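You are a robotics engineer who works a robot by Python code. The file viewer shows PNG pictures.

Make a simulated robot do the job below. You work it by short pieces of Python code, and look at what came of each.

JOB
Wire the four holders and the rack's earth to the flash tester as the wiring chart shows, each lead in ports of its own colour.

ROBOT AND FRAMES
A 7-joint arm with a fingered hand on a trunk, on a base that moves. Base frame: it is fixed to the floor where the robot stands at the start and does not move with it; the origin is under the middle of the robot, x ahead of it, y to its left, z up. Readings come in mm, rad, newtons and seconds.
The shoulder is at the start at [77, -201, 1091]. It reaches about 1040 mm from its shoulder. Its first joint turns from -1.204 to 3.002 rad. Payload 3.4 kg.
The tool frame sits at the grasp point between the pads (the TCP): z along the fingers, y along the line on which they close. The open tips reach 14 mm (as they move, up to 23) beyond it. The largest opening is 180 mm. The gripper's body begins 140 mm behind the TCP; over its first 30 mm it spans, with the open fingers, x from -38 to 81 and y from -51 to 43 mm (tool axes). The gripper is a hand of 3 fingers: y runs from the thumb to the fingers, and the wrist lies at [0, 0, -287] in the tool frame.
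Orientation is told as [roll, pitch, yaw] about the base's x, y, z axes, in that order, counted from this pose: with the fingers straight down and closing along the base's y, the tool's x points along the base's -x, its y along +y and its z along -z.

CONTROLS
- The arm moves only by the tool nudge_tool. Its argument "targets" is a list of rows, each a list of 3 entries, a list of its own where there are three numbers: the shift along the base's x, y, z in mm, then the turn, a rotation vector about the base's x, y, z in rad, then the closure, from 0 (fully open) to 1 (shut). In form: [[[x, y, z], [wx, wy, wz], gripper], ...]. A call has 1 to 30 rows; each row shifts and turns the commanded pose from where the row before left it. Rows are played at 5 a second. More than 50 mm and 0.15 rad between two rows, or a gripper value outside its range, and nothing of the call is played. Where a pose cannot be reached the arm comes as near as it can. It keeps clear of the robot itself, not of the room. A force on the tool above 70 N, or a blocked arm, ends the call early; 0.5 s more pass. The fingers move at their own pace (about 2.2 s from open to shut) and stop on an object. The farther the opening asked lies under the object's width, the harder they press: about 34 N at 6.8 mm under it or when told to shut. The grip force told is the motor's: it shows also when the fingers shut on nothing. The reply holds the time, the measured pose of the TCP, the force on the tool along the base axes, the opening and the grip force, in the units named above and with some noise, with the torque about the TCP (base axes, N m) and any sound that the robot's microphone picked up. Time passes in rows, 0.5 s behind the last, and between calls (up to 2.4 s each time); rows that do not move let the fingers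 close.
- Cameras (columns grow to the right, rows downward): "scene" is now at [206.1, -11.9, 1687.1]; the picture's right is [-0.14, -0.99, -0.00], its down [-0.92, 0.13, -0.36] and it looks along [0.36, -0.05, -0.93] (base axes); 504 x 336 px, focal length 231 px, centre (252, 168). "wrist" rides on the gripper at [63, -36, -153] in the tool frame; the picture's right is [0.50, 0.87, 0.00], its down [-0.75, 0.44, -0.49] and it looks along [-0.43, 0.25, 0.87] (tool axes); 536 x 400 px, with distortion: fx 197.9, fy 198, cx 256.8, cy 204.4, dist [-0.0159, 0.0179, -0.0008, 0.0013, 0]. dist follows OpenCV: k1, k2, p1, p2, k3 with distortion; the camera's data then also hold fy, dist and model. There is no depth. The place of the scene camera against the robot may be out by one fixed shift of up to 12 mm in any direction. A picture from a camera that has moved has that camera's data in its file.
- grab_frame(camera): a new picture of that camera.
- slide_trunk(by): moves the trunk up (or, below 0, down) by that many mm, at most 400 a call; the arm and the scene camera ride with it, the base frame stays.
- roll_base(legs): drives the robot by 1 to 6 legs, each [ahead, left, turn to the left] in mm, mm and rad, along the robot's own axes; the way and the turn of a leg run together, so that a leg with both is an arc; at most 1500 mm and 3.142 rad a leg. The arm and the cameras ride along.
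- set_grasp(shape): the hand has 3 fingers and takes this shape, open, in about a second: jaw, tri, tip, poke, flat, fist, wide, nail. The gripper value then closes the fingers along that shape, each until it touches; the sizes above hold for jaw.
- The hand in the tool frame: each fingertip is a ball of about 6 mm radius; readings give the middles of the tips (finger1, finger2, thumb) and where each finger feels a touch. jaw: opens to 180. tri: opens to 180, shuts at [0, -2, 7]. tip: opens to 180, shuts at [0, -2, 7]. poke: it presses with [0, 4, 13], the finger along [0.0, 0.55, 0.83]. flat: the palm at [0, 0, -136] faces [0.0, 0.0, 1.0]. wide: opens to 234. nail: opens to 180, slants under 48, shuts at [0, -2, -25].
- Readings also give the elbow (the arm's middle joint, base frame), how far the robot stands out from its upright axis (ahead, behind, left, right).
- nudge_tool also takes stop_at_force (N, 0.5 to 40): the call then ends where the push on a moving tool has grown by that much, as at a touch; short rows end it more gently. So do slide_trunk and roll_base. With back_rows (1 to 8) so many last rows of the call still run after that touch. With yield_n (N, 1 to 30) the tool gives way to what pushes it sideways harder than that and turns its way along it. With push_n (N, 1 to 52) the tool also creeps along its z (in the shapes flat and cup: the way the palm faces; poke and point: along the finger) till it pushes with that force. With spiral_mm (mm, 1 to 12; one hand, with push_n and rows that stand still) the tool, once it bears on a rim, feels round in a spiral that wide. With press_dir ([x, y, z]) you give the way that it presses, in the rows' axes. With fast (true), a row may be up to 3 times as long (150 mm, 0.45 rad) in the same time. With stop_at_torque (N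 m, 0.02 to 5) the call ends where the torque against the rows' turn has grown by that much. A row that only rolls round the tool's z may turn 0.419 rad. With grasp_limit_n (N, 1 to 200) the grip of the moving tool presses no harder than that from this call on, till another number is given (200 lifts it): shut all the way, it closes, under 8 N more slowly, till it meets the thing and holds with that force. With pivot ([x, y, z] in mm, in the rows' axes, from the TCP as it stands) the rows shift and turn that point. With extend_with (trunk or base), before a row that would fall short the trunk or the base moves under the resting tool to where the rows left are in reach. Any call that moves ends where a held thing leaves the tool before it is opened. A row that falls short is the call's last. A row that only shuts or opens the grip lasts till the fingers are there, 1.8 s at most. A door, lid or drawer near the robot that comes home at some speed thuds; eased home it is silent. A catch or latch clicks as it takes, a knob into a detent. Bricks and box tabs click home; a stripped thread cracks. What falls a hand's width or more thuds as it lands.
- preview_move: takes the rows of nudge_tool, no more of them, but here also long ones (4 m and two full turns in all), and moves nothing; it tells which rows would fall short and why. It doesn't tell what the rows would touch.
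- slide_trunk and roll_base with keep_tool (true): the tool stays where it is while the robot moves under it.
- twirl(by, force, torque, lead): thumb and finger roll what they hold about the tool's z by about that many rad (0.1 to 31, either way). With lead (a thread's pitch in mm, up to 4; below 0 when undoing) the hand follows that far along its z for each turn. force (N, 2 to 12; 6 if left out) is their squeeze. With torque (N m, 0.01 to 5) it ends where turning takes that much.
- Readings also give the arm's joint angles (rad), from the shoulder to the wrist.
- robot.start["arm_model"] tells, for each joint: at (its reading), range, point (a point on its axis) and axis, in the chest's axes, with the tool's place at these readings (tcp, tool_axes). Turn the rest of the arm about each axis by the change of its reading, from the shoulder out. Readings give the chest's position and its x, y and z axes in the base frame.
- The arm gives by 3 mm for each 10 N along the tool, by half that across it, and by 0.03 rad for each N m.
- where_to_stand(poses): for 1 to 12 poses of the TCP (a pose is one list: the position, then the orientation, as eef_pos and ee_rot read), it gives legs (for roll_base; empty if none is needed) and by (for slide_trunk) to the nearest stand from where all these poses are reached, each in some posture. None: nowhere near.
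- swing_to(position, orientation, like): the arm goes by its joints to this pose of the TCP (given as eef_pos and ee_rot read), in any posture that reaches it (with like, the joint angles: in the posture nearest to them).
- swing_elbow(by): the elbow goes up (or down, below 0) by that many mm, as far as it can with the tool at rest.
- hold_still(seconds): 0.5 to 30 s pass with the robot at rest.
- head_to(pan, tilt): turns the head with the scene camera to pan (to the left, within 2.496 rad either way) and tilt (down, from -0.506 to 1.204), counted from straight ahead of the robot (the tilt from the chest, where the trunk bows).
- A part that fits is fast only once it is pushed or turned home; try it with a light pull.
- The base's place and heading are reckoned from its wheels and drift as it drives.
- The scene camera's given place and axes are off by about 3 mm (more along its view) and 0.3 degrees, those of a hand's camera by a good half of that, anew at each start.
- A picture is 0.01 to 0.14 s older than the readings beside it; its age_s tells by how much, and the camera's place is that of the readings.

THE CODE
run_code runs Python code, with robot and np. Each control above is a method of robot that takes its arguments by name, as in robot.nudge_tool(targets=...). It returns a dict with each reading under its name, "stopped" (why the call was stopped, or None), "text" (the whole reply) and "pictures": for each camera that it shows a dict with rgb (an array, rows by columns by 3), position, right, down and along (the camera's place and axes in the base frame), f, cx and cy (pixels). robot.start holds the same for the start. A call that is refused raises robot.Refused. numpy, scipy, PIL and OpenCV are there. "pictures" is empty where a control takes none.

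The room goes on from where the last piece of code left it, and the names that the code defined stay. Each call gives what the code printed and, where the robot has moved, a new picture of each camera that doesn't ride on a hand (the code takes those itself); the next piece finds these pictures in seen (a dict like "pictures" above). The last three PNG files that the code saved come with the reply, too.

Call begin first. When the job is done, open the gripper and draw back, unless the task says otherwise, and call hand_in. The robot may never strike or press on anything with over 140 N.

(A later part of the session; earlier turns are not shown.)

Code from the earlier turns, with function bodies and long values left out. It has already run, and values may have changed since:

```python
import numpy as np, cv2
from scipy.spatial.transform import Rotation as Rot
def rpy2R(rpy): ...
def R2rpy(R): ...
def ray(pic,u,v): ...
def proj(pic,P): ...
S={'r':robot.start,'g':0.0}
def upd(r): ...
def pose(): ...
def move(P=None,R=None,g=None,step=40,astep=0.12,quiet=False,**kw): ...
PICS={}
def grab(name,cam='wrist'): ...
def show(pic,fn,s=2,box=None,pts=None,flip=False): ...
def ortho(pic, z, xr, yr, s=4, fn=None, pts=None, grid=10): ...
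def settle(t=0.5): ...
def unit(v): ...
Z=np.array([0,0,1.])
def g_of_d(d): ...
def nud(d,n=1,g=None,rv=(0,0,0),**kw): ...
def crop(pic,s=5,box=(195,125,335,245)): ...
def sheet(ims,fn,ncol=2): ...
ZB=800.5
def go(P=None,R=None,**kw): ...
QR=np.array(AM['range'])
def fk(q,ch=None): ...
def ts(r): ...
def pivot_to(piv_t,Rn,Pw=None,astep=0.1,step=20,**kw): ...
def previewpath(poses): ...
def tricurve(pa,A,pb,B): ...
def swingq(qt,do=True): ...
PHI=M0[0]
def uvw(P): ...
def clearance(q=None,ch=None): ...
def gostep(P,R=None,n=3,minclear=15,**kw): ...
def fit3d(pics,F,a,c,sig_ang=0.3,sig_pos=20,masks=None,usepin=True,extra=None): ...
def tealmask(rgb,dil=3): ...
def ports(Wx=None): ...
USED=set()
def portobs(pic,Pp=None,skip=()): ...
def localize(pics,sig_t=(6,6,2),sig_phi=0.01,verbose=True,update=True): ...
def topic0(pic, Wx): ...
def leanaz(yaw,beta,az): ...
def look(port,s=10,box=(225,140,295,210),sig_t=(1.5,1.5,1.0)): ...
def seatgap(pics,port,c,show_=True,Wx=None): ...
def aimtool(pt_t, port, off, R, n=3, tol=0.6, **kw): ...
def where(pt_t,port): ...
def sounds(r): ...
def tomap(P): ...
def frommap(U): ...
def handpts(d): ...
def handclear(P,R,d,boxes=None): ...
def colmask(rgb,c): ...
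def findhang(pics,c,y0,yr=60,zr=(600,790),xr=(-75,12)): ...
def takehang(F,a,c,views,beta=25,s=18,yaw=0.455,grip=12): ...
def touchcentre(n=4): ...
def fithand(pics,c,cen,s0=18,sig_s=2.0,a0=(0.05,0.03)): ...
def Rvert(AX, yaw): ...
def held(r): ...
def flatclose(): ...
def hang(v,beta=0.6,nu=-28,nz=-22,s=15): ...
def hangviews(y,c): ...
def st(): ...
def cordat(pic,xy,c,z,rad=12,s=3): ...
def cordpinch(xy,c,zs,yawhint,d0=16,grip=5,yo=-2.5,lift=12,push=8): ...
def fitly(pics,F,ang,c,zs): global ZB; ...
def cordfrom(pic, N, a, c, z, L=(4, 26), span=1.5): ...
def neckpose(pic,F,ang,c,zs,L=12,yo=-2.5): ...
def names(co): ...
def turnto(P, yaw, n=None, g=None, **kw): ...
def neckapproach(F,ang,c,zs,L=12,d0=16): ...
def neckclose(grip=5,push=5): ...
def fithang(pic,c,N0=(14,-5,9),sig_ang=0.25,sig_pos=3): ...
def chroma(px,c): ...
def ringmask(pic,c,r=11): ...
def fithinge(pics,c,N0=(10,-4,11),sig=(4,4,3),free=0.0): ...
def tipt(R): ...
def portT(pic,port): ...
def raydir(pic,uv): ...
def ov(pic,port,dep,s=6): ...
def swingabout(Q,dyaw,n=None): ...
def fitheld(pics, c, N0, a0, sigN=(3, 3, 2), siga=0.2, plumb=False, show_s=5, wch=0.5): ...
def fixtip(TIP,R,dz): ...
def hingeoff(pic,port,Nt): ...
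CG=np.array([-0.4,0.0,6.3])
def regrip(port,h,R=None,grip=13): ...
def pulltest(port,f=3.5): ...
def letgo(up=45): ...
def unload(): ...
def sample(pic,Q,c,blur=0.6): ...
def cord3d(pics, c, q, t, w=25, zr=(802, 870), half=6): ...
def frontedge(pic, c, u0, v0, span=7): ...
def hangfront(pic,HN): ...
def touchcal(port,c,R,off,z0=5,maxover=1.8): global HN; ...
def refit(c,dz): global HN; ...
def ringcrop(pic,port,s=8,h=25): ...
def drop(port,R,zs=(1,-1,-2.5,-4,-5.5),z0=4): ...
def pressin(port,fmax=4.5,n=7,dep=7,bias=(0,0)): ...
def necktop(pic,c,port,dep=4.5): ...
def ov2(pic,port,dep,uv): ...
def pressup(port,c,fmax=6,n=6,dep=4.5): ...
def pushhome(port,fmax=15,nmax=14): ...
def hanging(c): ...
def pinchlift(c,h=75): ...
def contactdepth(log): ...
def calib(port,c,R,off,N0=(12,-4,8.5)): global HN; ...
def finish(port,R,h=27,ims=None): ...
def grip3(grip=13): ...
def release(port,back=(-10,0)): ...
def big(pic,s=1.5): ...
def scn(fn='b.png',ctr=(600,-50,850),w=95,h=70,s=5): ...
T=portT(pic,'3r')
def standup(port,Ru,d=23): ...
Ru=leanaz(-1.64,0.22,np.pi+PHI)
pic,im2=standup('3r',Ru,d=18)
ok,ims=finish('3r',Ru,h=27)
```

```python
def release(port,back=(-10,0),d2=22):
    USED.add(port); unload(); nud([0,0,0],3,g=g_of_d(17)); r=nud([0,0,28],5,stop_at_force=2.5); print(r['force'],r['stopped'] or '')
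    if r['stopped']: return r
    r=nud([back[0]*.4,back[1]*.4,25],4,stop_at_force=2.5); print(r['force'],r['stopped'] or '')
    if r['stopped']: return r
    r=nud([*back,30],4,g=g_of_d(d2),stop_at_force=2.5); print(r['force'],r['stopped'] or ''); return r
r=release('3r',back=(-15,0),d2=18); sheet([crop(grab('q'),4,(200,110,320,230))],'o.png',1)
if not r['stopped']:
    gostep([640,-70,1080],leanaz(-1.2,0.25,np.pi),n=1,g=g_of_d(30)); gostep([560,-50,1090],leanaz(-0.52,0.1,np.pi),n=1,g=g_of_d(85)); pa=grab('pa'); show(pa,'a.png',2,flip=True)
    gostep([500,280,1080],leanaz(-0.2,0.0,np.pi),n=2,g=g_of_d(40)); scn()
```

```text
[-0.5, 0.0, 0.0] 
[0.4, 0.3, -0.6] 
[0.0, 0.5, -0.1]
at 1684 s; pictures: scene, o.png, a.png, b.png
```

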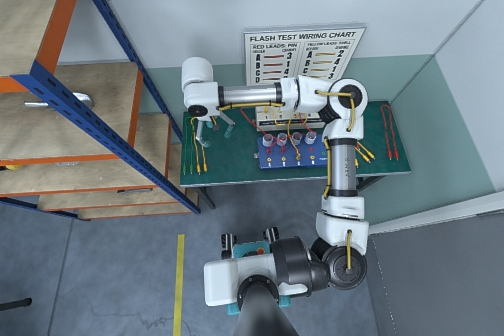

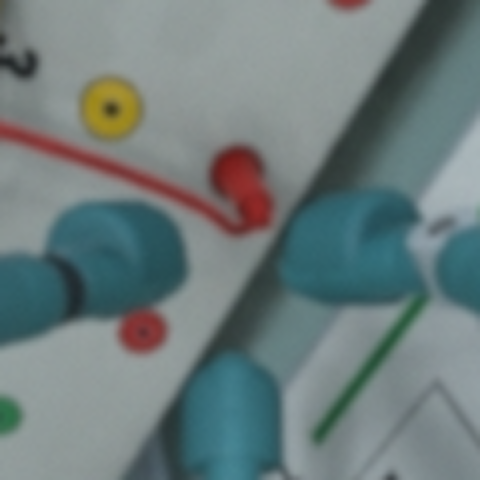

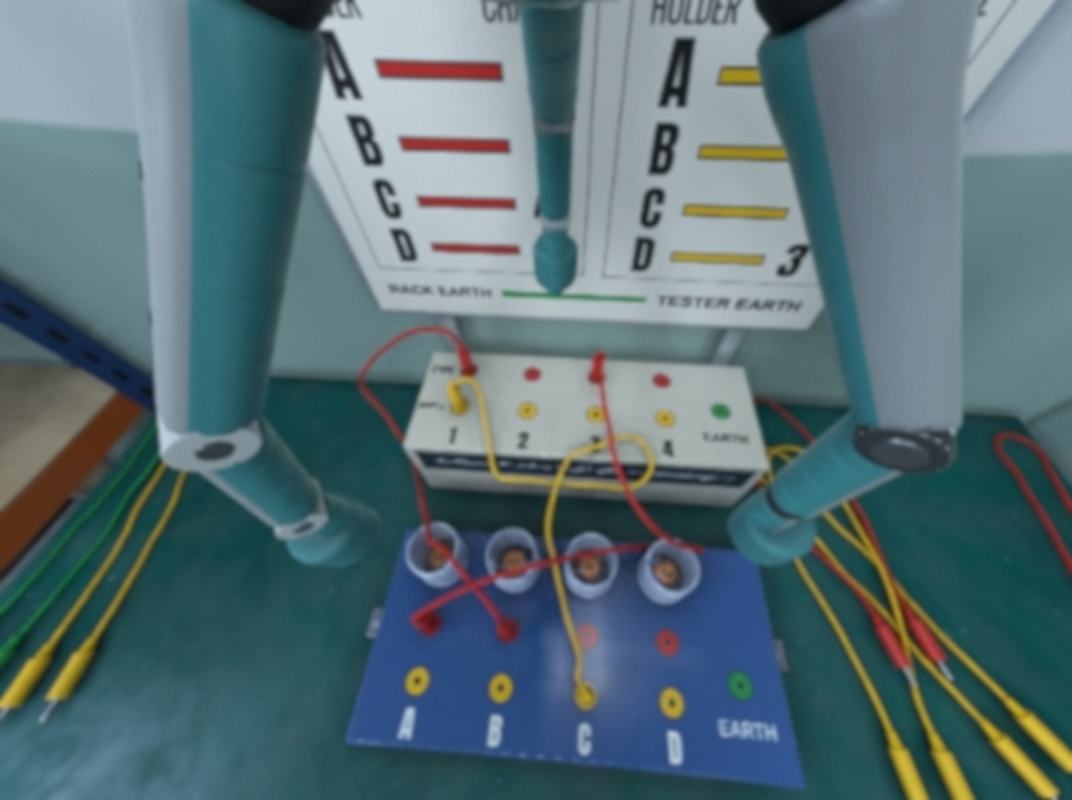

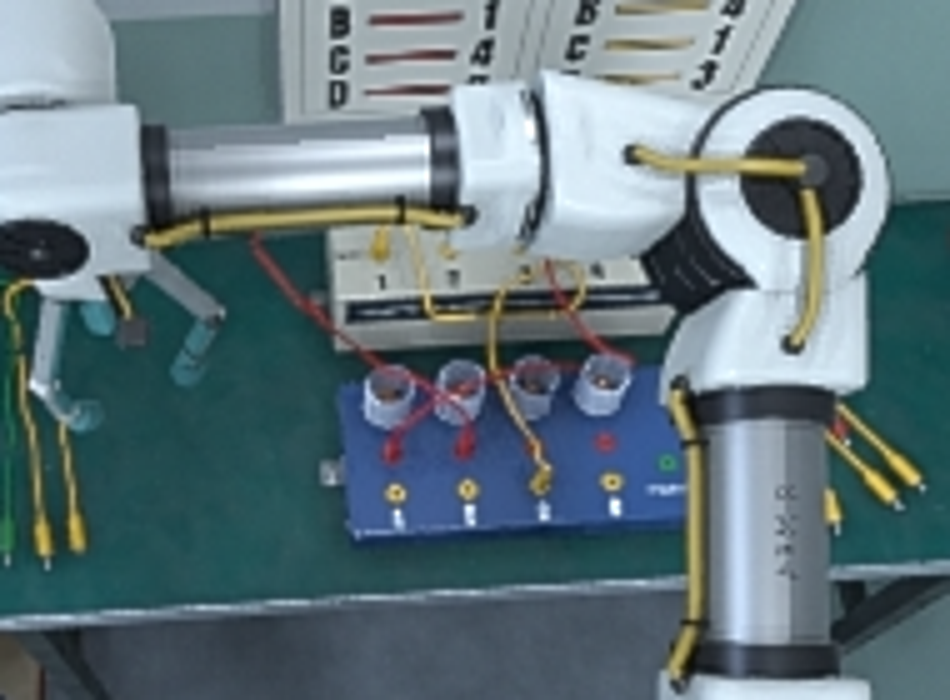

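```python
gostep([520,-100,1080],rpy2R([0,0,-0.4]),n=3,g=g_of_d(60),minclear=40); st()
gostep([540,-330,1000],rpy2R([0,0,-0.6]),n=3,minclear=40); st()
p=grab('R'); localize([p]); ortho(p,ZB+5,(330,790),(-640,-200),2.2,'a.png',grid=20); show(p,'b.png',2,flip=True)
```

```text
tcp [521.3, -101.0, 1081.3] [-0.002, 0.001, -0.394] elbow [230.6, -318.7, 1306.3] q [1.96, 1.037, -1.621, 1.953, 1.824, -1.737, -0.246] chest [4.6, 194.3, 1231.4] base [-13.5, 198.8, -0.002] out [620.0, 280.0, 270.0, 595.0] clr (190, 'chart', 3) F [0.0, -0.5, 0.5]
tcp [542.3, -327.4, 1000.8] [-0.001, -0.004, -0.599] elbow [176.8, -355.9, 1263.8] q [1.773, 1.237, -1.644, 1.607, 1.618, -1.649, -0.606] chest [3.5, 192.1, 1240.1] base [-13.5, 198.8, -0.002] out [642.0, 280.0, 270.0, 629.0] clr (149, 'chart', 3) F [-0.2, 0.0, -0.3]
ports [['2y', 'Cr', 'Dy', 'Dr', '4y', '4r', 'Rg', 'Tg']] shift [-0.604  2.904  1.043  0.001] rms px 0.05
at 1692 s; pictures: scene, a.png, b.png
```

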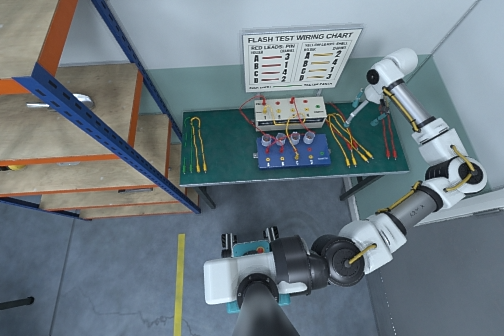

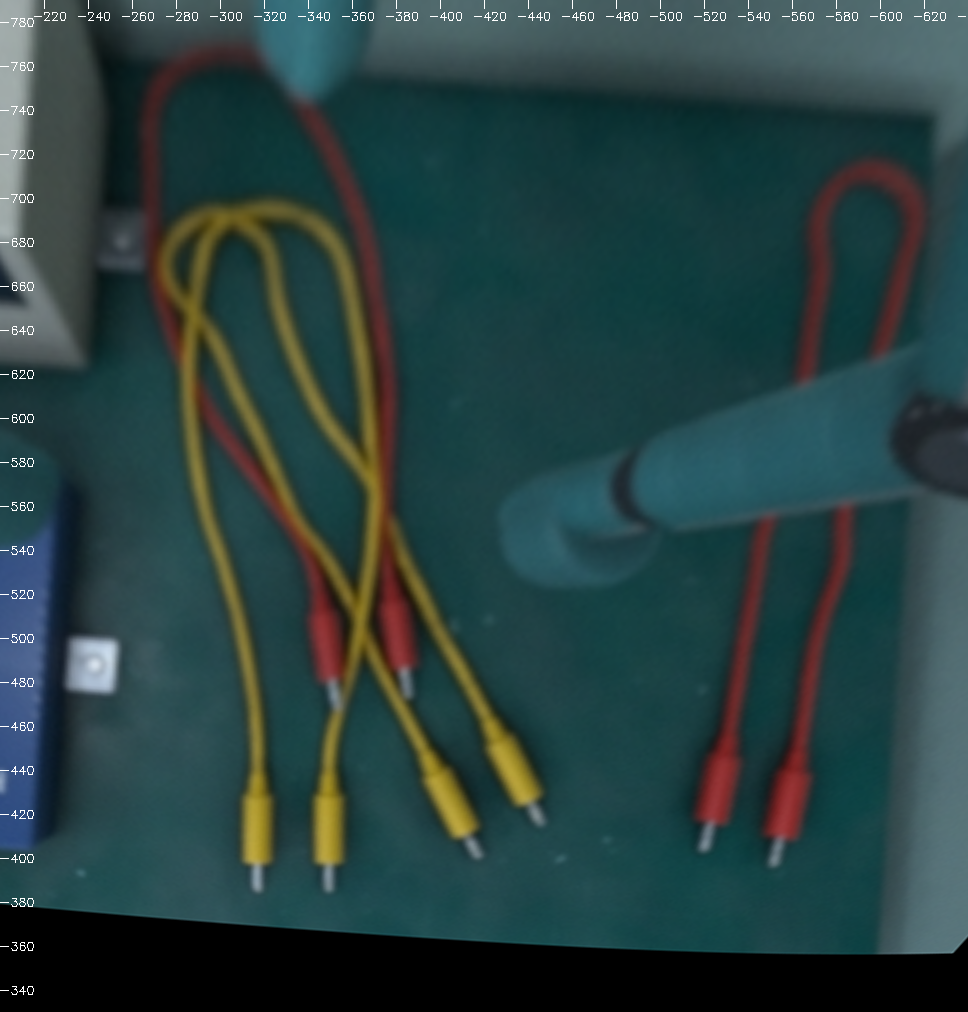

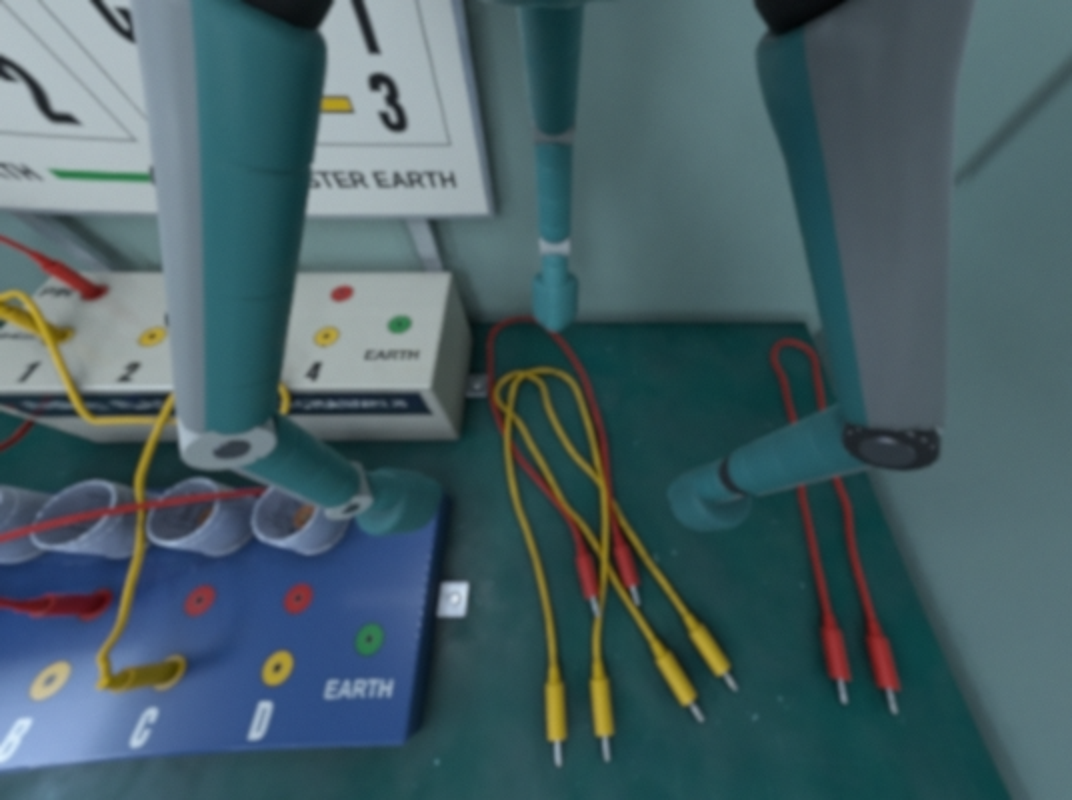

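```python
for (uu,vv) in ((960,181),(1060,82)):
    o,dd=ray(p,535-uu/2+.25,399-vv/2+.25)
    for u_ in (785,795,805):
        a0=tomap(o); a1=tomap(o+dd); k=(u_-a0[0])/(a1[0]-a0[0]); print(u_,(a0+(a1-a0)*k).round(0),end=' | ')
    print()
print('bench corner',tomap([738,-626,ZB]),tomap([360,-599,ZB]))
for yaw in (-0.12,-1.17):
    print(yaw,handclear(np.array([470,-531,ZB+15]),rpy2R([0,0,yaw]),16,['sidewall']),handclear(np.array([470,-531,ZB+45]),rpy2R([0,0,yaw]),26,['sidewall']))
```

```text
785 [ 785. -603.  968.] | 795 [ 795. -614.  961.] | 805 [ 805. -625.  955.] | 
785 [ 785. -604. 1028.] | 795 [ 795. -615. 1024.] | 805 [ 805. -626. 1020.] | 
bench corner [ 780.395 -573.553  799.839] [ 401.432 -572.875  799.839]
-0.12 (31.7, 'sidewall') (26.7, 'sidewall')
-1.17 (57.6, 'sidewall') (56.2, 'sidewall')
at 1692 s; pictures: none, as the robot has not moved
```

```python
gostep([490,-480,930],rpy2R([0,0,-0.2]),n=2,g=g_of_d(28),minclear=25); st()
gostep([475,-520,880],rpy2R([0,0,-0.15]),n=1,minclear=25); st()
r,ims=neckapproach([416,-524],np.pi-0.15,'r',ZB,L=14.5); sheet(ims,'o.png',2); st()
```

```text
Traceback (most recent call last):
  File "code199", line 2, in <module>
    gostep([490,-480,930],rpy2R([0,0,-0.2]),n=2,g=g_of_d(28),minclear=25); st()
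    ~~~~~~^^^^^^^^^^^^^^^^^^^^^^^^^^^^^^^^^^^^^^^^^^^^^^^^^^^^^^^^^^^^^^^
  File "code69", line 19, in gostep
    r=go(p0+(np.array(P)-p0)*i/n,Rot.from_rotvec(rv*i/n).as_matrix()@Ra,**kw)
  File "code19", line 8, in go
    kw.setdefault('quiet',True); r=move(P,R,**kw); chk(P,R); return r
                                                   ~~~^^^^^
  File "code19", line 5, in chk
    if e>tol or ea>0.04: raise RuntimeError(f'short by {e:.1f} mm {ea:.3f} rad; stop={S["r"]["stopped"]} joints={S["r"]["joint angles"]}')
                         ^^^^^^^^^^^^^^^^^^^^^^^^^^^^^^^^^^^^^^^^^^^^^^^^^^^^^^^^^^^^^^^^^^^^^^^^^^^^^^^^^^^^^^^^^^^^^^^^^^^^^^^^^^^^^^^^^
RuntimeError: short by 7.6 mm 0.009 rad; stop=None joints=[1.606, 1.374, -1.6, 1.386, 1.576, -1.527, -1.361]
at 1695 s; pictures: scene
```

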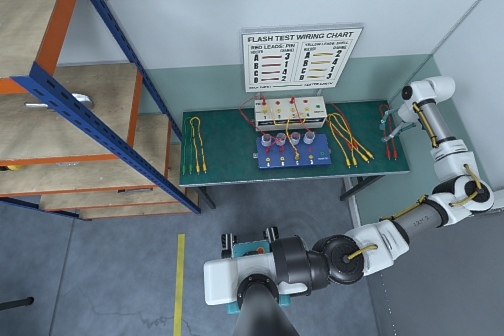

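```python
st(); r=settle(0.5); st(); print(r['trunk travel left (down, up)'])
def chk(P,R,tol=12):
    p0,Ra=pose(); e=np.linalg.norm(p0-P); ea=np.linalg.norm(Rot.from_matrix(R@Ra.T).as_rotvec())
    if e>tol or ea>0.04: raise RuntimeError(f'short by {e:.1f} mm {ea:.3f} rad; stop={S["r"]["stopped"]} joints={S["r"]["joint angles"]}')
P,R=pose(); print(robot.preview_move(targets=[[(np.array([468,-530,815])-P).tolist(),[0,0,0.05],S['g']]])['text'])
```

```text
tcp [484.9, -474.4, 929.5] [0.008, -0.004, -0.201] elbow [127.0, -372.4, 1235.1] q [1.606, 1.374, -1.6, 1.386, 1.576, -1.527, -1.361] chest [4.2, 192.0, 1237.5] base [-13.5, 198.6, -0.002] out [572.0, 280.0, 270.0, 751.0] clr (100, 'sidewall', 3) F [-0.1, 0.2, 0.0]
tcp [484.6, -474.3, 929.2] [0.006, -0.003, -0.2] elbow [126.9, -373.4, 1235.8] q [1.606, 1.374, -1.602, 1.388, 1.574, -1.527, -1.36] chest [4.2, 192.0, 1237.5] base [-13.5, 198.6, -0.002] out [572.0, 280.0, 270.0, 750.0] clr (101, 'sidewall', 3) F [0.0, 1.2, -0.3]
[-343.0, 199.0]
every row is in reach
fingertips at the last pose, as now bent (base frame): [[450.0, -516.0, 806.0], [497.0, -523.0, 807.0], [467.0, -561.0, 806.0]]
at 1696 s; pictures: scene
```

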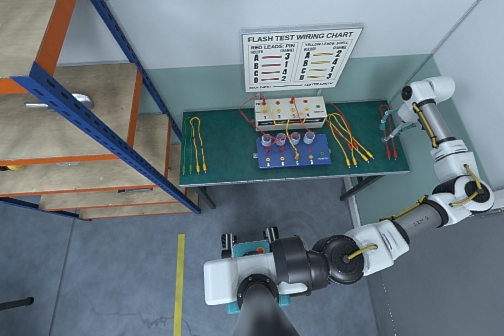

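```python
gostep([475,-522,880],rpy2R([0,0,-0.15]),n=1,minclear=25,step=15,stop_at_force=6); st(); print('wall y',frommap([440,-603,1000]))
r,ims=neckapproach([416,-524],np.pi-0.15,'r',ZB,L=14.5); sheet(ims,'o.png',2); st()
```

```text
tcp [479.0, -525.0, 880.7] [-0.002, 0.005, -0.148] elbow [145.7, -366.3, 1221.6] q [1.51, 1.319, -1.614, 1.173, 1.593, -1.433, -1.571] chest [4.3, 192.0, 1237.5] base [-13.5, 198.6, -0.002] out [565.0, 280.0, 270.0, 801.0] clr (51, 'sidewall', 3) F [-0.5, -0.2, -0.7]
wall y [ 396.382 -631.732 1000.661]
plug [ 416.146 -520.147  807.   ] 2.92 e 0.35 neck [ 455.131 -529.099  807.   ] yaw -0.21
plug [ 416.125 -521.255  807.   ] 2.91 e 0.37 neck [ 455.089 -530.3    807.   ] yaw -0.22
err [ 1.799 -0.711  6.341]
eef_pos [470.2, -533.5, 814.8] | ee_rot [0.0, -0.002, -0.223] | force [0.0, -0.1, 1.3] | torque [0.02, 0.0, -0.01] | width 19.0 | grip_force 0.0 | fingertips [[14.3, 7.9, 7.3], [-13.9, 7.4, 6.5], [0.4, -16.1, 7.3]] | touch None | stopped stopped in row 11: the force on the tool changed by as much as was asked; the commanded pose now lies on the row's line, as far along as the tool got
err [-0.158  0.441 -0.017]
tcp [470.2, -533.5, 814.8] [0.0, -0.002, -0.223] elbow [150.8, -363.3, 1207.2] q [1.415, 1.295, -1.679, 1.114, 1.651, -1.278, -1.543] chest [3.5, 191.7, 1237.3] base [-13.5, 198.6, -0.002] out [550.0, 280.0, 270.0, 802.0] clr (42, 'sidewall', 3) F [0.0, -0.1, 1.3]
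at 1706 s; pictures: scene, o.png
```

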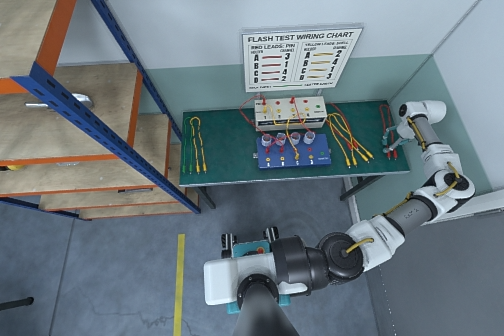

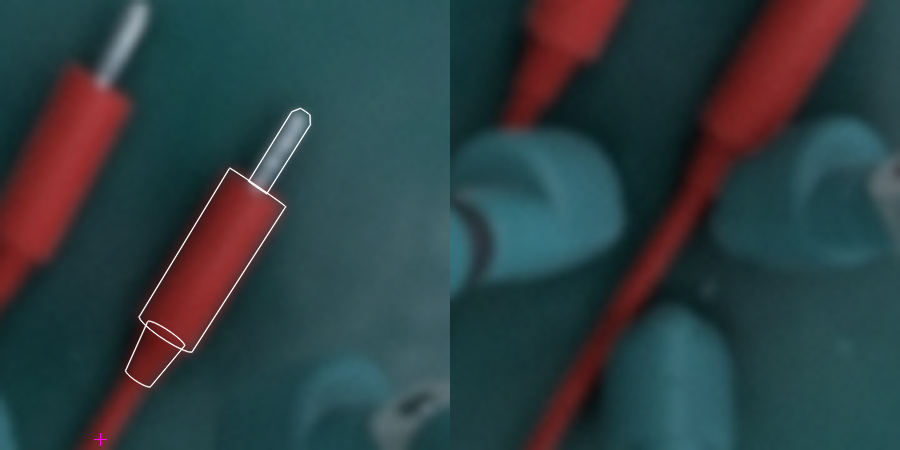

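```python
r,ims,ok=pinchlift('r'); sheet(ims,'o.png',3)
if ok:
    gostep([510,-430,980],rpy2R([0,0,-0.1]),n=1,step=12,minclear=25); gostep([570,-220,1030],rpy2R([0,0,0.2]),n=2,step=12,stop_at_force=2.5)
    gostep([610,-70,1040],rpy2R([0,0,0.2]),n=2,step=10,stop_at_force=2.5); st(); scn(ctr=(560,-330,850)); show(grab('q'),'a.png',2,flip=True)
```

```text
F [0.2, -0.4, 3.9] w 20.2 gf 0.1 tips [[14, 8, 7], [-14, 7, 6], [0, -16, 7]] touch [None, [-13.7, 7.9, 13.5], [1.3, -17.4, 14.3]] 
F [2.3, 0.4, 7.9] w 0.1 gf 0.0 tips [[8, 5, 9], [-12, 6, 10], [0, -6, 9]] touch [[9.3, 2.5, 15.9], [-11.9, 7.1, 16.2], None] 
F [0.4, 0.2, -0.3] w 0.1 gf 5.4 tips [[8, 4, 8], [-8, 5, 9], [0, -5, 8]] touch None 
F [0.8, 0.2, -1.2] w 0.1 gf 5.0 tips [[8, 4, 8], [-8, 5, 9], [0, -5, 8]] touch None 
near 158 far 77
at 1713 s; pictures: scene, o.png
```

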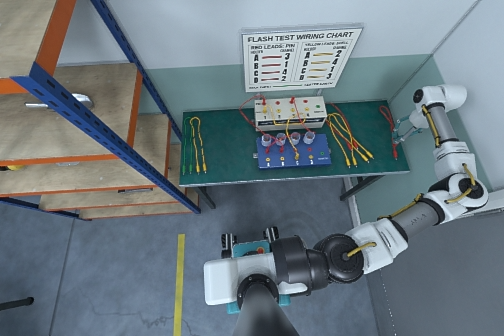

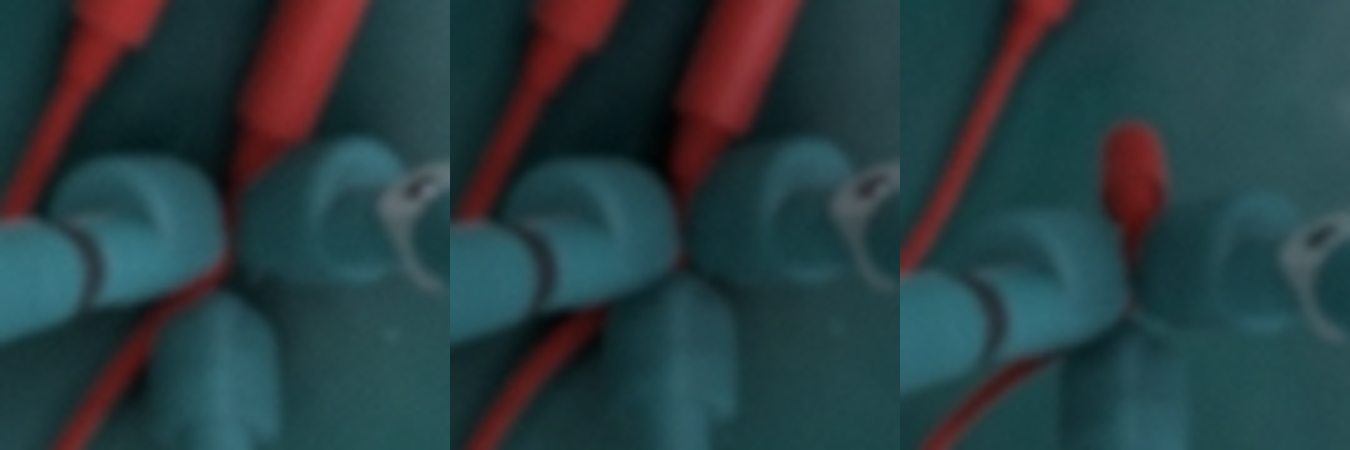

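```python
gostep([510,-430,980],rpy2R([0,0,-0.1]),n=1,step=12,minclear=25); gostep([570,-220,1030],rpy2R([0,0,0.2]),n=2,step=12,stop_at_force=2.5)
gostep([610,-70,1040],rpy2R([0,0,0.2]),n=2,step=10,stop_at_force=2.5); st(); scn(ctr=(560,-330,850)); show(grab('q'),'a.png',2,flip=True)
```

```text
tcp [611.6, -70.0, 1038.0] [0.002, -0.003, 0.2] elbow [299.6, -262.7, 1274.5] q [1.691, 0.827, -1.47, 1.67, 1.639, -1.726, -0.922] chest [2.5, 193.5, 1244.7] base [-13.5, 198.6, -0.002] out [674.0, 280.0, 270.0, 544.0] clr (98, 'chart', 3) F [-0.1, -0.8, -0.3]
at 1734 s; pictures: scene, b.png, a.png
```

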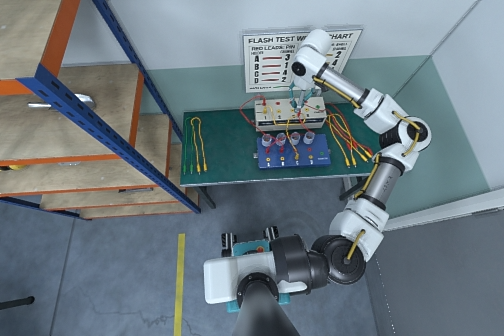

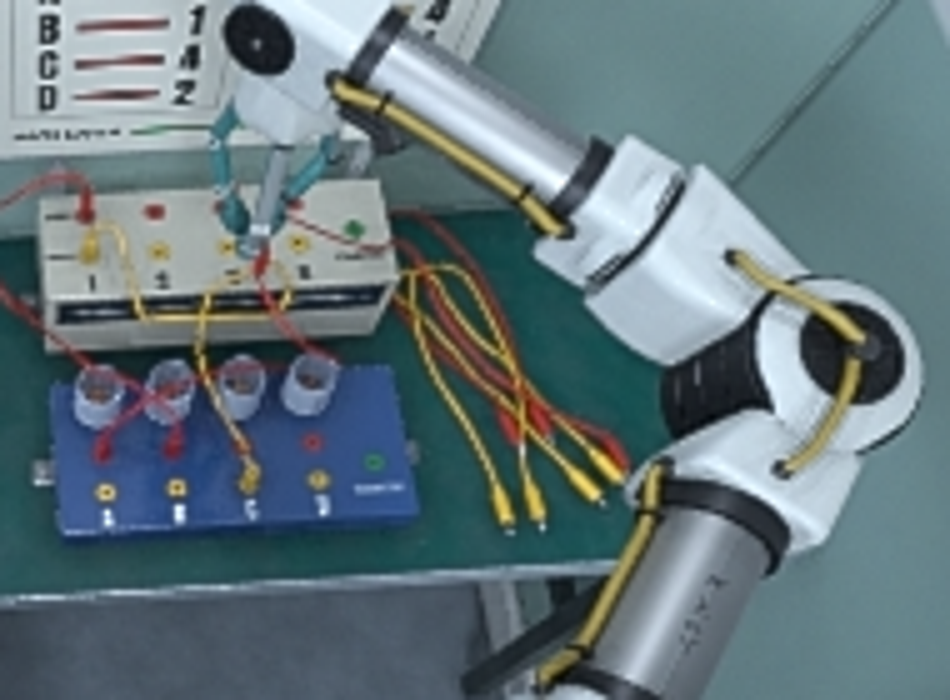

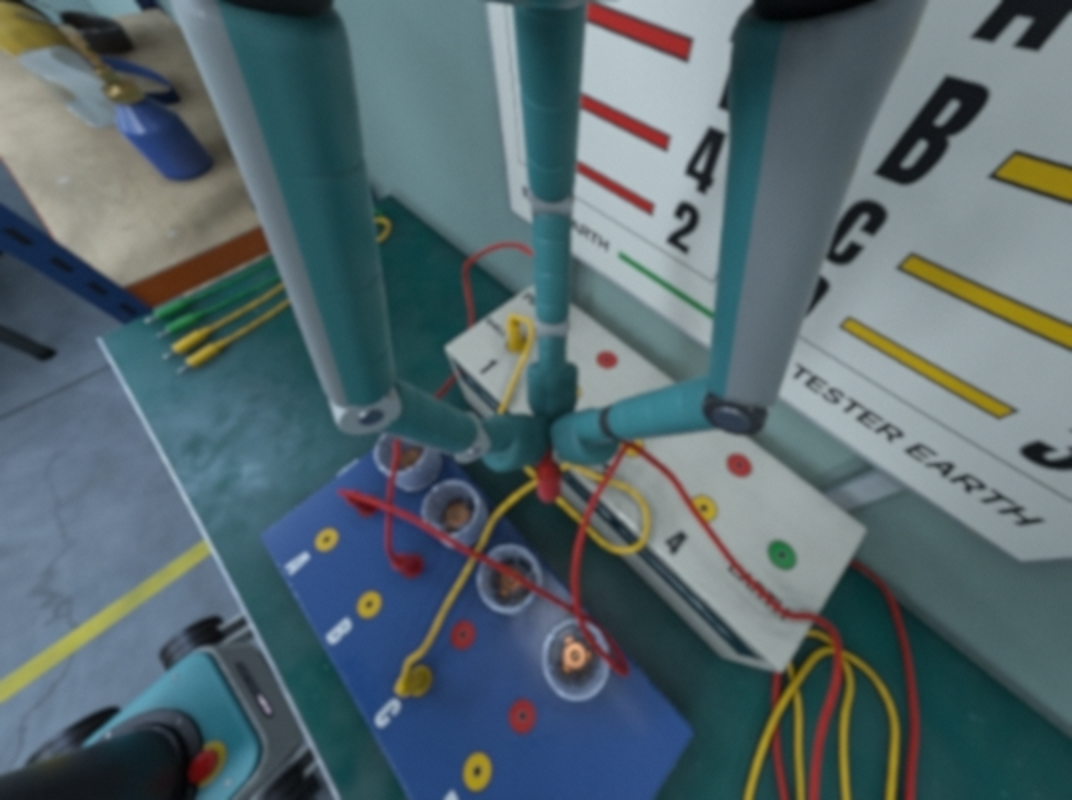

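```python
gostep([560,-250,1120],rpy2R([0,0,0.0]),n=2,step=15)
r=upd(robot.slide_trunk(by=150)); st()
gostep([520,-430,1330],rpy2R([0,0,-0.2]),n=2,step=15,minclear=30); gostep([520,-460,1410],rpy2R([0,0,-0.2]),n=1,step=12,minclear=30); st()
gostep([570,-500,1410],rpy2R([0,0,-0.2]),n=1,step=8,minclear=25); st(); settle(2)
show(grab('q'),'a.png',2,flip=True); scn(ctr=(560,-400,1000),w=70,h=70)
```

```text
tcp [559.5, -251.4, 1142.4] [0.0, -0.006, 0.003] elbow [224.4, -325.2, 1289.8] q [1.751, 1.068, -1.288, 1.585, 1.642, -1.976, -1.038] chest [2.5, 191.8, 1250.2] base [-13.5, 198.6, -0.002] out [629.0, 280.0, 270.0, 606.0] clr (148, 'chart', 4) F [-1.1, 0.1, -0.3]
Traceback (most recent call last):
  File "code204", line 4, in <module>
    gostep([520,-430,1330],rpy2R([0,0,-0.2]),n=2,step=15,minclear=30); gostep([520,-460,1410],rpy2R([0,0,-0.2]),n=1,step=12,minclear=30); st()
                                                                       ~~~~~~^^^^^^^^^^^^^^^^^^^^^^^^^^^^^^^^^^^^^^^^^^^^^^^^^^^^^^^^^^^
  File "code69", line 19, in gostep
    r=go(p0+(np.array(P)-p0)*i/n,Rot.from_rotvec(rv*i/n).as_matrix()@Ra,**kw)
  File "code19", line 8, in go
    kw.setdefault('quiet',True); r=move(P,R,**kw); chk(P,R); return r
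                                                   ~~~^^^^^
  File "code200", line 5, in chk
    if e>tol or ea>0.04: raise RuntimeError(f'short by {e:.1f} mm {ea:.3f} rad; stop={S["r"]["stopped"]} joints={S["r"]["joint angles"]}')
                         ^^^^^^^^^^^^^^^^^^^^^^^^^^^^^^^^^^^^^^^^^^^^^^^^^^^^^^^^^^^^^^^^^^^^^^^^^^^^^^^^^^^^^^^^^^^^^^^^^^^^^^^^^^^^^^^^^
RuntimeError: short by 83.3 mm 0.005 rad; stop=None joints=[2.381, 0.646, -2.349, 0.405, 2.03, -2.014, -1.751]
at 1746 s; pictures: scene
```

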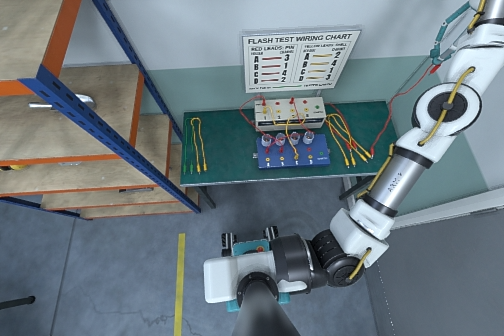

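```python
st(); r=upd(robot.slide_trunk(by=170,keep_tool=True)); print(r['stopped'],r['text'][:150]); st(); print(r['trunk travel left (down, up)'])
```

```text
tcp [522.0, -429.5, 1332.5] [-0.004, -0.002, -0.202] elbow [259.5, -214.4, 1457.7] q [2.381, 0.646, -2.349, 0.405, 2.03, -2.014, -1.751] chest [1.6, 191.7, 1248.9] base [-13.5, 198.6, -0.002] out [614.0, 280.0, 270.0, 690.0] clr (149, 'sidewall', 3) F [0.3, 0.5, 0.4]
None time: 1748.9
eef_pos: [521.1, -427.8, 1330.5]
ee_rot: [-0.006, -0.002, -0.2]
force: [0.0, 0.6, 1.3]
torque: [-0.01, 0.01, -0.01]
width: 0.1
grip_force
tcp [521.1, -427.8, 1330.5] [-0.006, -0.002, -0.2] elbow [166.8, -313.7, 1582.9] q [2.492, 0.983, -2.525, 1.176, 2.028, -1.635, -1.396] chest [-8.0, 190.5, 1416.8] base [-13.5, 198.6, -0.002] out [594.0, 280.0, 270.0, 688.0] clr (151, 'sidewall', 3) F [0.0, 0.6, 1.3]
[-526.0, 17.0]
at 1749 s; pictures: scene
```

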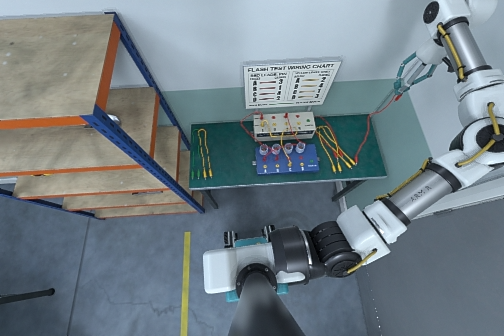

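```python
gostep([510,-450,1405],rpy2R([0,0,-0.2]),n=1,step=12,minclear=30); st()
gostep([560,-490,1400],rpy2R([0,0,-0.2]),n=1,step=8,minclear=25); st(); settle(2)
show(grab('q'),'a.png',2,flip=True); scn(ctr=(560,-400,1000),w=70,h=70)
```

```text
tcp [507.8, -449.1, 1404.6] [-0.003, -0.002, -0.202] elbow [177.3, -302.0, 1587.1] q [2.429, 0.963, -2.278, 0.972, 1.913, -1.854, -1.484] chest [-8.5, 190.6, 1419.0] base [-13.5, 198.6, -0.002] out [581.0, 280.0, 270.0, 710.0] clr (129, 'sidewall', 3) F [1.5, 0.2, -0.9]
Traceback (most recent call last):
  File "code206", line 3, in <module>
    gostep([560,-490,1400],rpy2R([0,0,-0.2]),n=1,step=8,minclear=25); st(); settle(2)
    ~~~~~~^^^^^^^^^^^^^^^^^^^^^^^^^^^^^^^^^^^^^^^^^^^^^^^^^^^^^^^^^^
  File "code69", line 19, in gostep
    r=go(p0+(np.array(P)-p0)*i/n,Rot.from_rotvec(rv*i/n).as_matrix()@Ra,**kw)
  File "code19", line 8, in go
    kw.setdefault('quiet',True); r=move(P,R,**kw); chk(P,R); return r
                                                   ~~~^^^^^
  File "code200", line 5, in chk
    if e>tol or ea>0.04: raise RuntimeError(f'short by {e:.1f} mm {ea:.3f} rad; stop={S["r"]["stopped"]} joints={S["r"]["joint angles"]}')
                         ^^^^^^^^^^^^^^^^^^^^^^^^^^^^^^^^^^^^^^^^^^^^^^^^^^^^^^^^^^^^^^^^^^^^^^^^^^^^^^^^^^^^^^^^^^^^^^^^^^^^^^^^^^^^^^^^^
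RuntimeError: short by 27.3 mm 0.005 rad; stop=None joints=[2.115, 0.789, -1.878, 0.464, 1.656, -1.944, -1.744]
at 1754 s; pictures: scene
```

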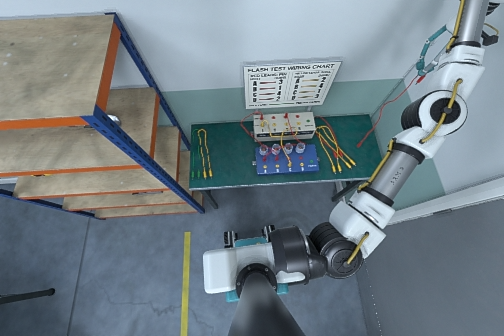

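```python
st(); settle(2); pw=grab('q'); show(pw,'a.png',2,flip=True); scn(ctr=(560,-400,950),w=60,h=60); ps=PICS['sc']; print(proj(ps,np.array([560,-400,950.])))
```

```text
tcp [538.4, -473.6, 1403.1] [0.004, 0.002, -0.198] elbow [264.8, -251.0, 1562.6] q [2.115, 0.789, -1.878, 0.464, 1.656, -1.944, -1.744] chest [-7.0, 191.1, 1418.5] base [-13.4, 198.6, -0.002] out [628.0, 280.0, 270.0, 735.0] clr (105, 'sidewall', 3) F [-0.2, -0.2, -1.3]
[[348.139 132.01 ]]
at 1758 s; pictures: scene, a.png, b.png
```

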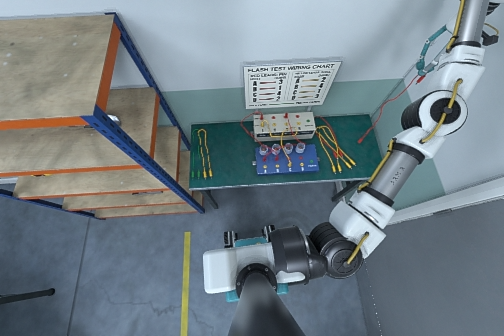

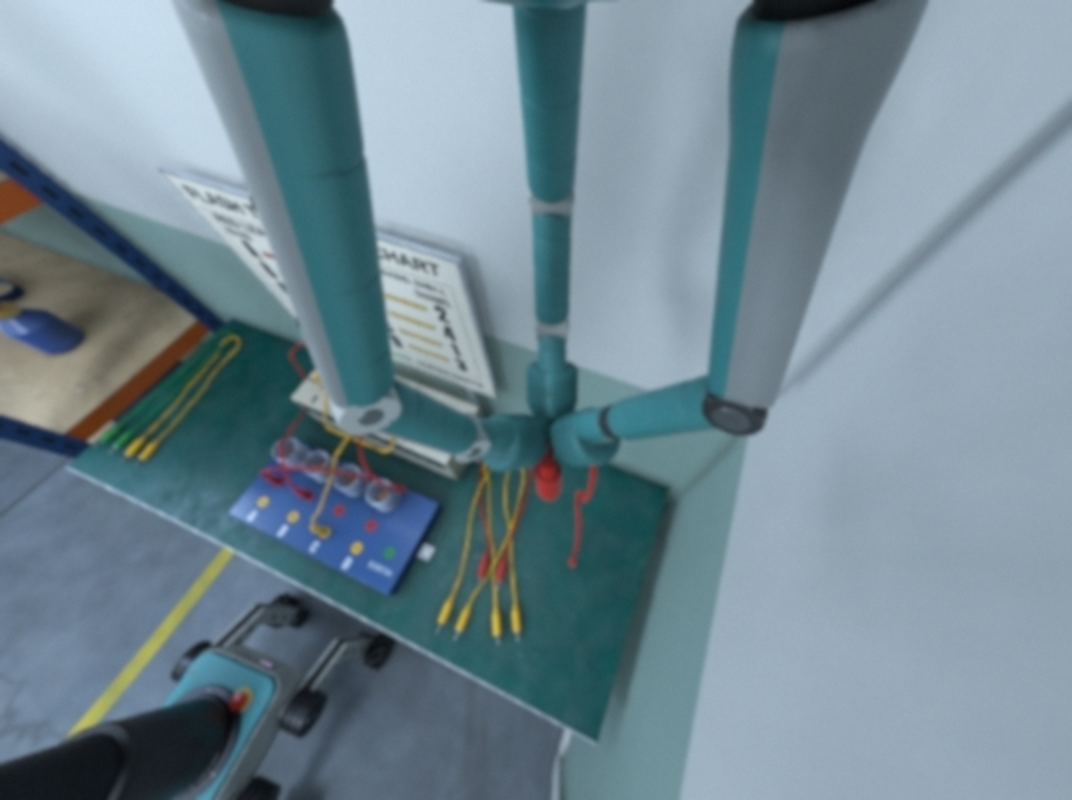

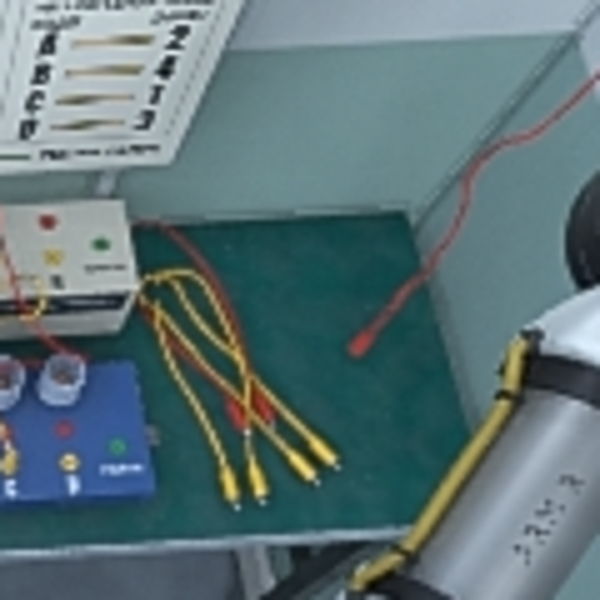

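```python
o1,d1=ray(pw,535-573/2+.25,399-564/2+.25); o2,d2=ray(ps,288+353/5-.5,72+353/5-.5)
k=np.linalg.lstsq(np.stack([d1,-d2],1),o2-o1,rcond=None)[0]; Q=o1+d1*k[0]; print(Q,o2+d2*k[1])
P,R=pose(); Ld=P[2]-(Q[2]-18); print('hang length',Ld); offq=(Q-P)[:2]
def laydown(Ld,dirn,hmax,R,slack=6):
    P0_,_=pose(); dirn=unit([dirn[0],dirn[1],0]); rows=[]
    zt=ZB+Ld; move([P0_[0],P0_[1],zt+1],R,step=10,quiet=True); P0_=pose()[0]
    pts=[P0_+dirn*h+Z*(np.sqrt((Ld-slack*h/hmax*4)**2-h*h)-Ld-min(slack,h/10)) for h in np.linspace(0,hmax,25)]
    rows=[[(b_-a_).tolist(),[0,0,0],float(S['g'])] for a_,b_ in zip(pts[:-1],pts[1:])]
    return upd(robot.nudge_tool(targets=rows))
move([530,-490,ZB+Ld+15],R,step=10,quiet=True); settle(1.5); st()
r=laydown(Ld,[-0.1,1],340,R); st()
gostep([490,-150,1080],rpy2R([0,0,0.2]),n=2,step=15); scn(ctr=(560,-330,850),w=80,h=60); show(grab('q'),'a.png',2,flip=True)
```

```text
[ 547.764 -497.978  836.123] [ 545.765 -499.147  835.912]
hang length 585.2765536602327
tcp [533.5, -480.2, 1400.7] [0.004, 0.001, -0.198] elbow [291.2, -221.2, 1561.9] q [2.059, 0.682, -1.827, 0.209, 1.585, -1.944, -1.894] chest [-6.8, 191.4, 1419.5] base [-13.5, 198.6, -0.002] out [635.0, 280.0, 270.0, 741.0] clr (99, 'sidewall', 3) F [0.7, 0.2, 0.2]
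tcp [536.3, -468.5, 1384.5] [-0.002, 0.006, -0.183] elbow [317.4, -185.3, 1551.1] q [1.997, 0.572, -1.822, -0.003, 1.573, -1.923, -2.014] chest [-7.1, 191.1, 1418.8] base [-13.4, 198.6, -0.002] out [645.0, 280.0, 270.0, 729.0] clr (111, 'sidewall', 3) F [0.4, 0.0, -1.0]
Traceback (most recent call last):
  File "code208", line 13, in <module>
    gostep([490,-150,1080],rpy2R([0,0,0.2]),n=2,step=15); scn(ctr=(560,-330,850),w=80,h=60); show(grab('q'),'a.png',2,flip=True)
    ~~~~~~^^^^^^^^^^^^^^^^^^^^^^^^^^^^^^^^^^^^^^^^^^^^^^
  File "code69", line 19, in gostep
    r=go(p0+(np.array(P)-p0)*i/n,Rot.from_rotvec(rv*i/n).as_matrix()@Ra,**kw)
  File "code19", line 8, in go
    kw.setdefault('quiet',True); r=move(P,R,**kw); chk(P,R); return r
                                                   ~~~^^^^^
  File "code200", line 5, in chk
    if e>tol or ea>0.04: raise RuntimeError(f'short by {e:.1f} mm {ea:.3f} rad; stop={S["r"]["stopped"]} joints={S["r"]["joint angles"]}')
                         ^^^^^^^^^^^^^^^^^^^^^^^^^^^^^^^^^^^^^^^^^^^^^^^^^^^^^^^^^^^^^^^^^^^^^^^^^^^^^^^^^^^^^^^^^^^^^^^^^^^^^^^^^^^^^^^^^
RuntimeError: short by 220.7 mm 0.200 rad; stop=None joints=[1.997, 0.576, -1.817, -0.002, 1.573, -1.929, -2.005]
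at 1764 s; pictures: scene
```

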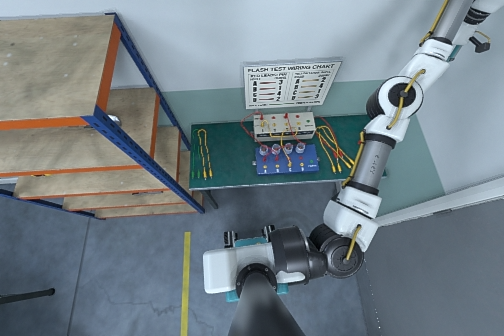

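```python
st()
q0=np.array(S['r']['joint angles']); q1=np.array([2.3,0.92,-2.13,0.85,1.82,-1.87,-1.56])
for s_ in np.linspace(0,1,6):
    q=q0+(q1-q0)*s_; p_,R_,_,_=fk(q,None); print(p_.round(0),R2rpy(R_).round(2),clearance(q))
```

```text
tcp [535.7, -468.7, 1383.1] [0.007, 0.005, -0.191] elbow [318.9, -187.1, 1552.1] q [1.997, 0.576, -1.817, -0.002, 1.573, -1.929, -2.005] chest [-7.0, 190.4, 1418.9] base [-13.5, 198.6, -0.002] out [645.0, 280.0, 270.0, 730.0] clr (108, 'sidewall', 3) F [0.7, -0.8, -0.1]
[ 531. -467. 1386.] [ 0.01  0.   -0.19] (108, 'sidewall', 3)
[ 540. -475. 1408.] [-0.02 -0.02 -0.19] (108, 'sidewall', 3)
[ 544. -478. 1420.] [-0.04 -0.04 -0.18] (110, 'sidewall', 3)
[ 542. -475. 1424.] [-0.04 -0.04 -0.18] (114, 'sidewall', 3)
[ 537. -468. 1420.] [-0.04 -0.03 -0.18] (120, 'sidewall', 3)
[ 526. -455. 1407.] [-0.03 -0.01 -0.17] (129, 'sidewall', 3)
at 1764 s; pictures: none, as the robot has not moved
```

```python
q1=np.array([2.3,0.95,-2.13,0.95,1.82,-1.85,-1.53]); swingq(q1); st(); settle(2); pw=grab('q'); show(pw,'a.png',2,flip=True)
```

```text
target [ 530.293 -441.414 1391.454] [-0.001 -0.039 -0.999] elbow [ 201.47  -306.666 1568.354]
Traceback (most recent call last):
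  File "code210", line 2, in <module>
    q1=np.array([2.3,0.95,-2.13,0.95,1.82,-1.85,-1.53]); swingq(q1); st(); settle(2); pw=grab('q'); show(pw,'a.png',2,flip=True)
                                                         ~~~~~~^^^^
  File "code66", line 5, in swingq
    r=upd(robot.swing_to(position=Pt.tolist(),orientation=R2rpy(Rt).tolist(),like=list(map(float,qt)))); print(' ->',r['joint angles'],r['eef_pos'],r['elbow'])
          ~~~~~~~~~~~~~~^^^^^^^^^^^^^^^^^^^^^^^^^^^^^^^^^^^^^^^^^^^^^^^^^^^^^^^^^^^^^^^^^^^^^^^^^^^^^^
Refused: it found no way there; nothing moved
at 1764 s; pictures: scene
```

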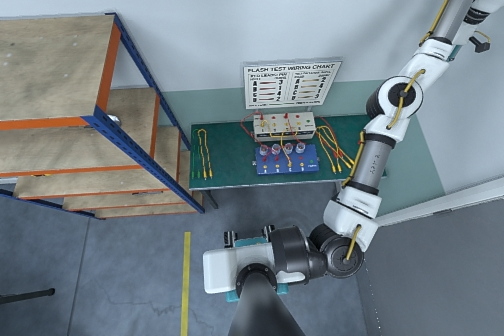

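```python
print([ (j['range']) for j in robot.start['arm_model']['joints']] if isinstance(robot.start['arm_model'],dict) and 'joints' in robot.start['arm_model'] else QR)
r=nud([5,-5,4],3); st()
for qq in (q1,[2.2,0.85,-2.0,0.75,1.75,-1.87,-1.65],[2.115,0.789,-1.878,0.6,1.656,-1.9,-1.744]):
    try:
        swingq(np.array(qq)); break
    except robot.Refused as e: print(e)
st()
```

```text
[[-1.152  2.967]
 [-0.401  2.566]
 [-2.566  2.566]
 [ 0.035  2.513]
 [-2.862  2.862]
 [-2.007  2.007]
 [-3.002  3.002]]
tcp [540.8, -476.8, 1386.5] [0.01, 0.008, -0.198] elbow [299.3, -217.0, 1555.8] q [2.032, 0.675, -1.805, 0.199, 1.58, -1.936, -1.892] chest [-6.8, 190.0, 1418.9] base [-13.5, 198.6, -0.002] out [642.0, 280.0, 270.0, 738.0] clr (100, 'sidewall', 3) F [-0.9, 0.8, 0.0]
target [ 530.491 -441.81  1391.157] [-0.001 -0.039 -0.999] elbow [ 201.685 -307.097 1568.163]
it found no way there; nothing moved
target [ 559.044 -441.841 1408.614] [ 0.028 -0.051 -0.998] elbow [ 237.926 -279.877 1568.675]
 -> [2.231, 0.869, -2.025, 0.794, 1.766, -1.864, -1.627] [559.5, -443.3, 1409.3] [224.8, -275.3, 1573.5]
tcp [559.5, -443.3, 1409.3] [-0.047, -0.035, -0.09] elbow [224.8, -275.3, 1573.5] q [2.231, 0.869, -2.025, 0.794, 1.766, -1.864, -1.627] chest [-7.3, 190.1, 1418.6] base [-13.5, 198.6, -0.002] out [629.0, 280.0, 270.0, 700.0] clr (149, 'sidewall', 3) F [0.1, 0.1, -0.3]
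at 1767 s; pictures: scene
```

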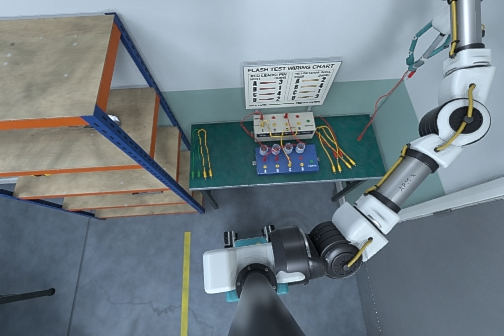

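```python
def gostep(P,R=None,n=3,minclear=15,**kw):
    p0,Ra=pose(); R=Ra if R is None else R; rv=Rot.from_matrix(R@Ra.T).as_rotvec()
    for i in range(1,n+1):
        r=go(p0+(np.array(P)-p0)*i/n,Rot.from_rotvec(rv*i/n).as_matrix()@Ra,**kw)
        c=clearance()
        if c[0]<minclear: raise RuntimeError(f'clearance {c} elbow {r["elbow"]}')
        if r['joint angles'][3]<0.55: raise RuntimeError(f'arm nearly straight {r["joint angles"]}')
    return r
R=leanaz(-0.2,0.35,2.3)
gostep([555,-445,1408],R,n=1,step=8); st(); gostep([555,-492,1402],R,n=2,step=8,minclear=30); st(); settle(2)
r=laydown(Ld,[-0.15,1],340,R); st()
gostep([490,-150,1100],leanaz(0.2,0.3,-2.5),n=3,step=15); scn(ctr=(560,-330,850),w=80,h=60); show(grab('q'),'a.png',2,flip=True)
```

```text
tcp [553.2, -442.6, 1407.4] [-0.215, -0.278, -0.169] elbow [141.1, -339.4, 1548.6] q [2.424, 1.14, -2.107, 1.412, 1.548, -1.691, -1.218] chest [-7.4, 191.6, 1418.1] base [-13.6, 198.7, -0.002] out [612.0, 280.0, 270.0, 685.0] clr (184, 'sidewall', 4) F [0.5, -0.2, -0.8]
tcp [555.3, -489.7, 1401.3] [-0.22, -0.276, -0.173] elbow [150.2, -337.7, 1546.3] q [2.377, 1.127, -2.094, 1.262, 1.525, -1.66, -1.342] chest [-7.4, 191.2, 1418.1] base [-13.5, 198.6, -0.002] out [614.0, 280.0, 270.0, 733.0] clr (138, 'sidewall', 4) F [0.2, -0.3, -0.3]
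tcp [506.7, -153.0, 1243.3] [-0.21, -0.273, -0.169] elbow [170.7, -331.2, 1532.1] q [2.262, 1.093, -2.14, 2.231, 1.513, -1.546, -0.318] chest [-8.1, 191.9, 1417.8] base [-13.5, 198.6, -0.002] out [563.0, 280.0, 270.0, 617.0] clr (213, 'sidewall', 0) F [0.2, -0.8, -1.0]
at 1787 s; pictures: scene, b.png, a.png
```

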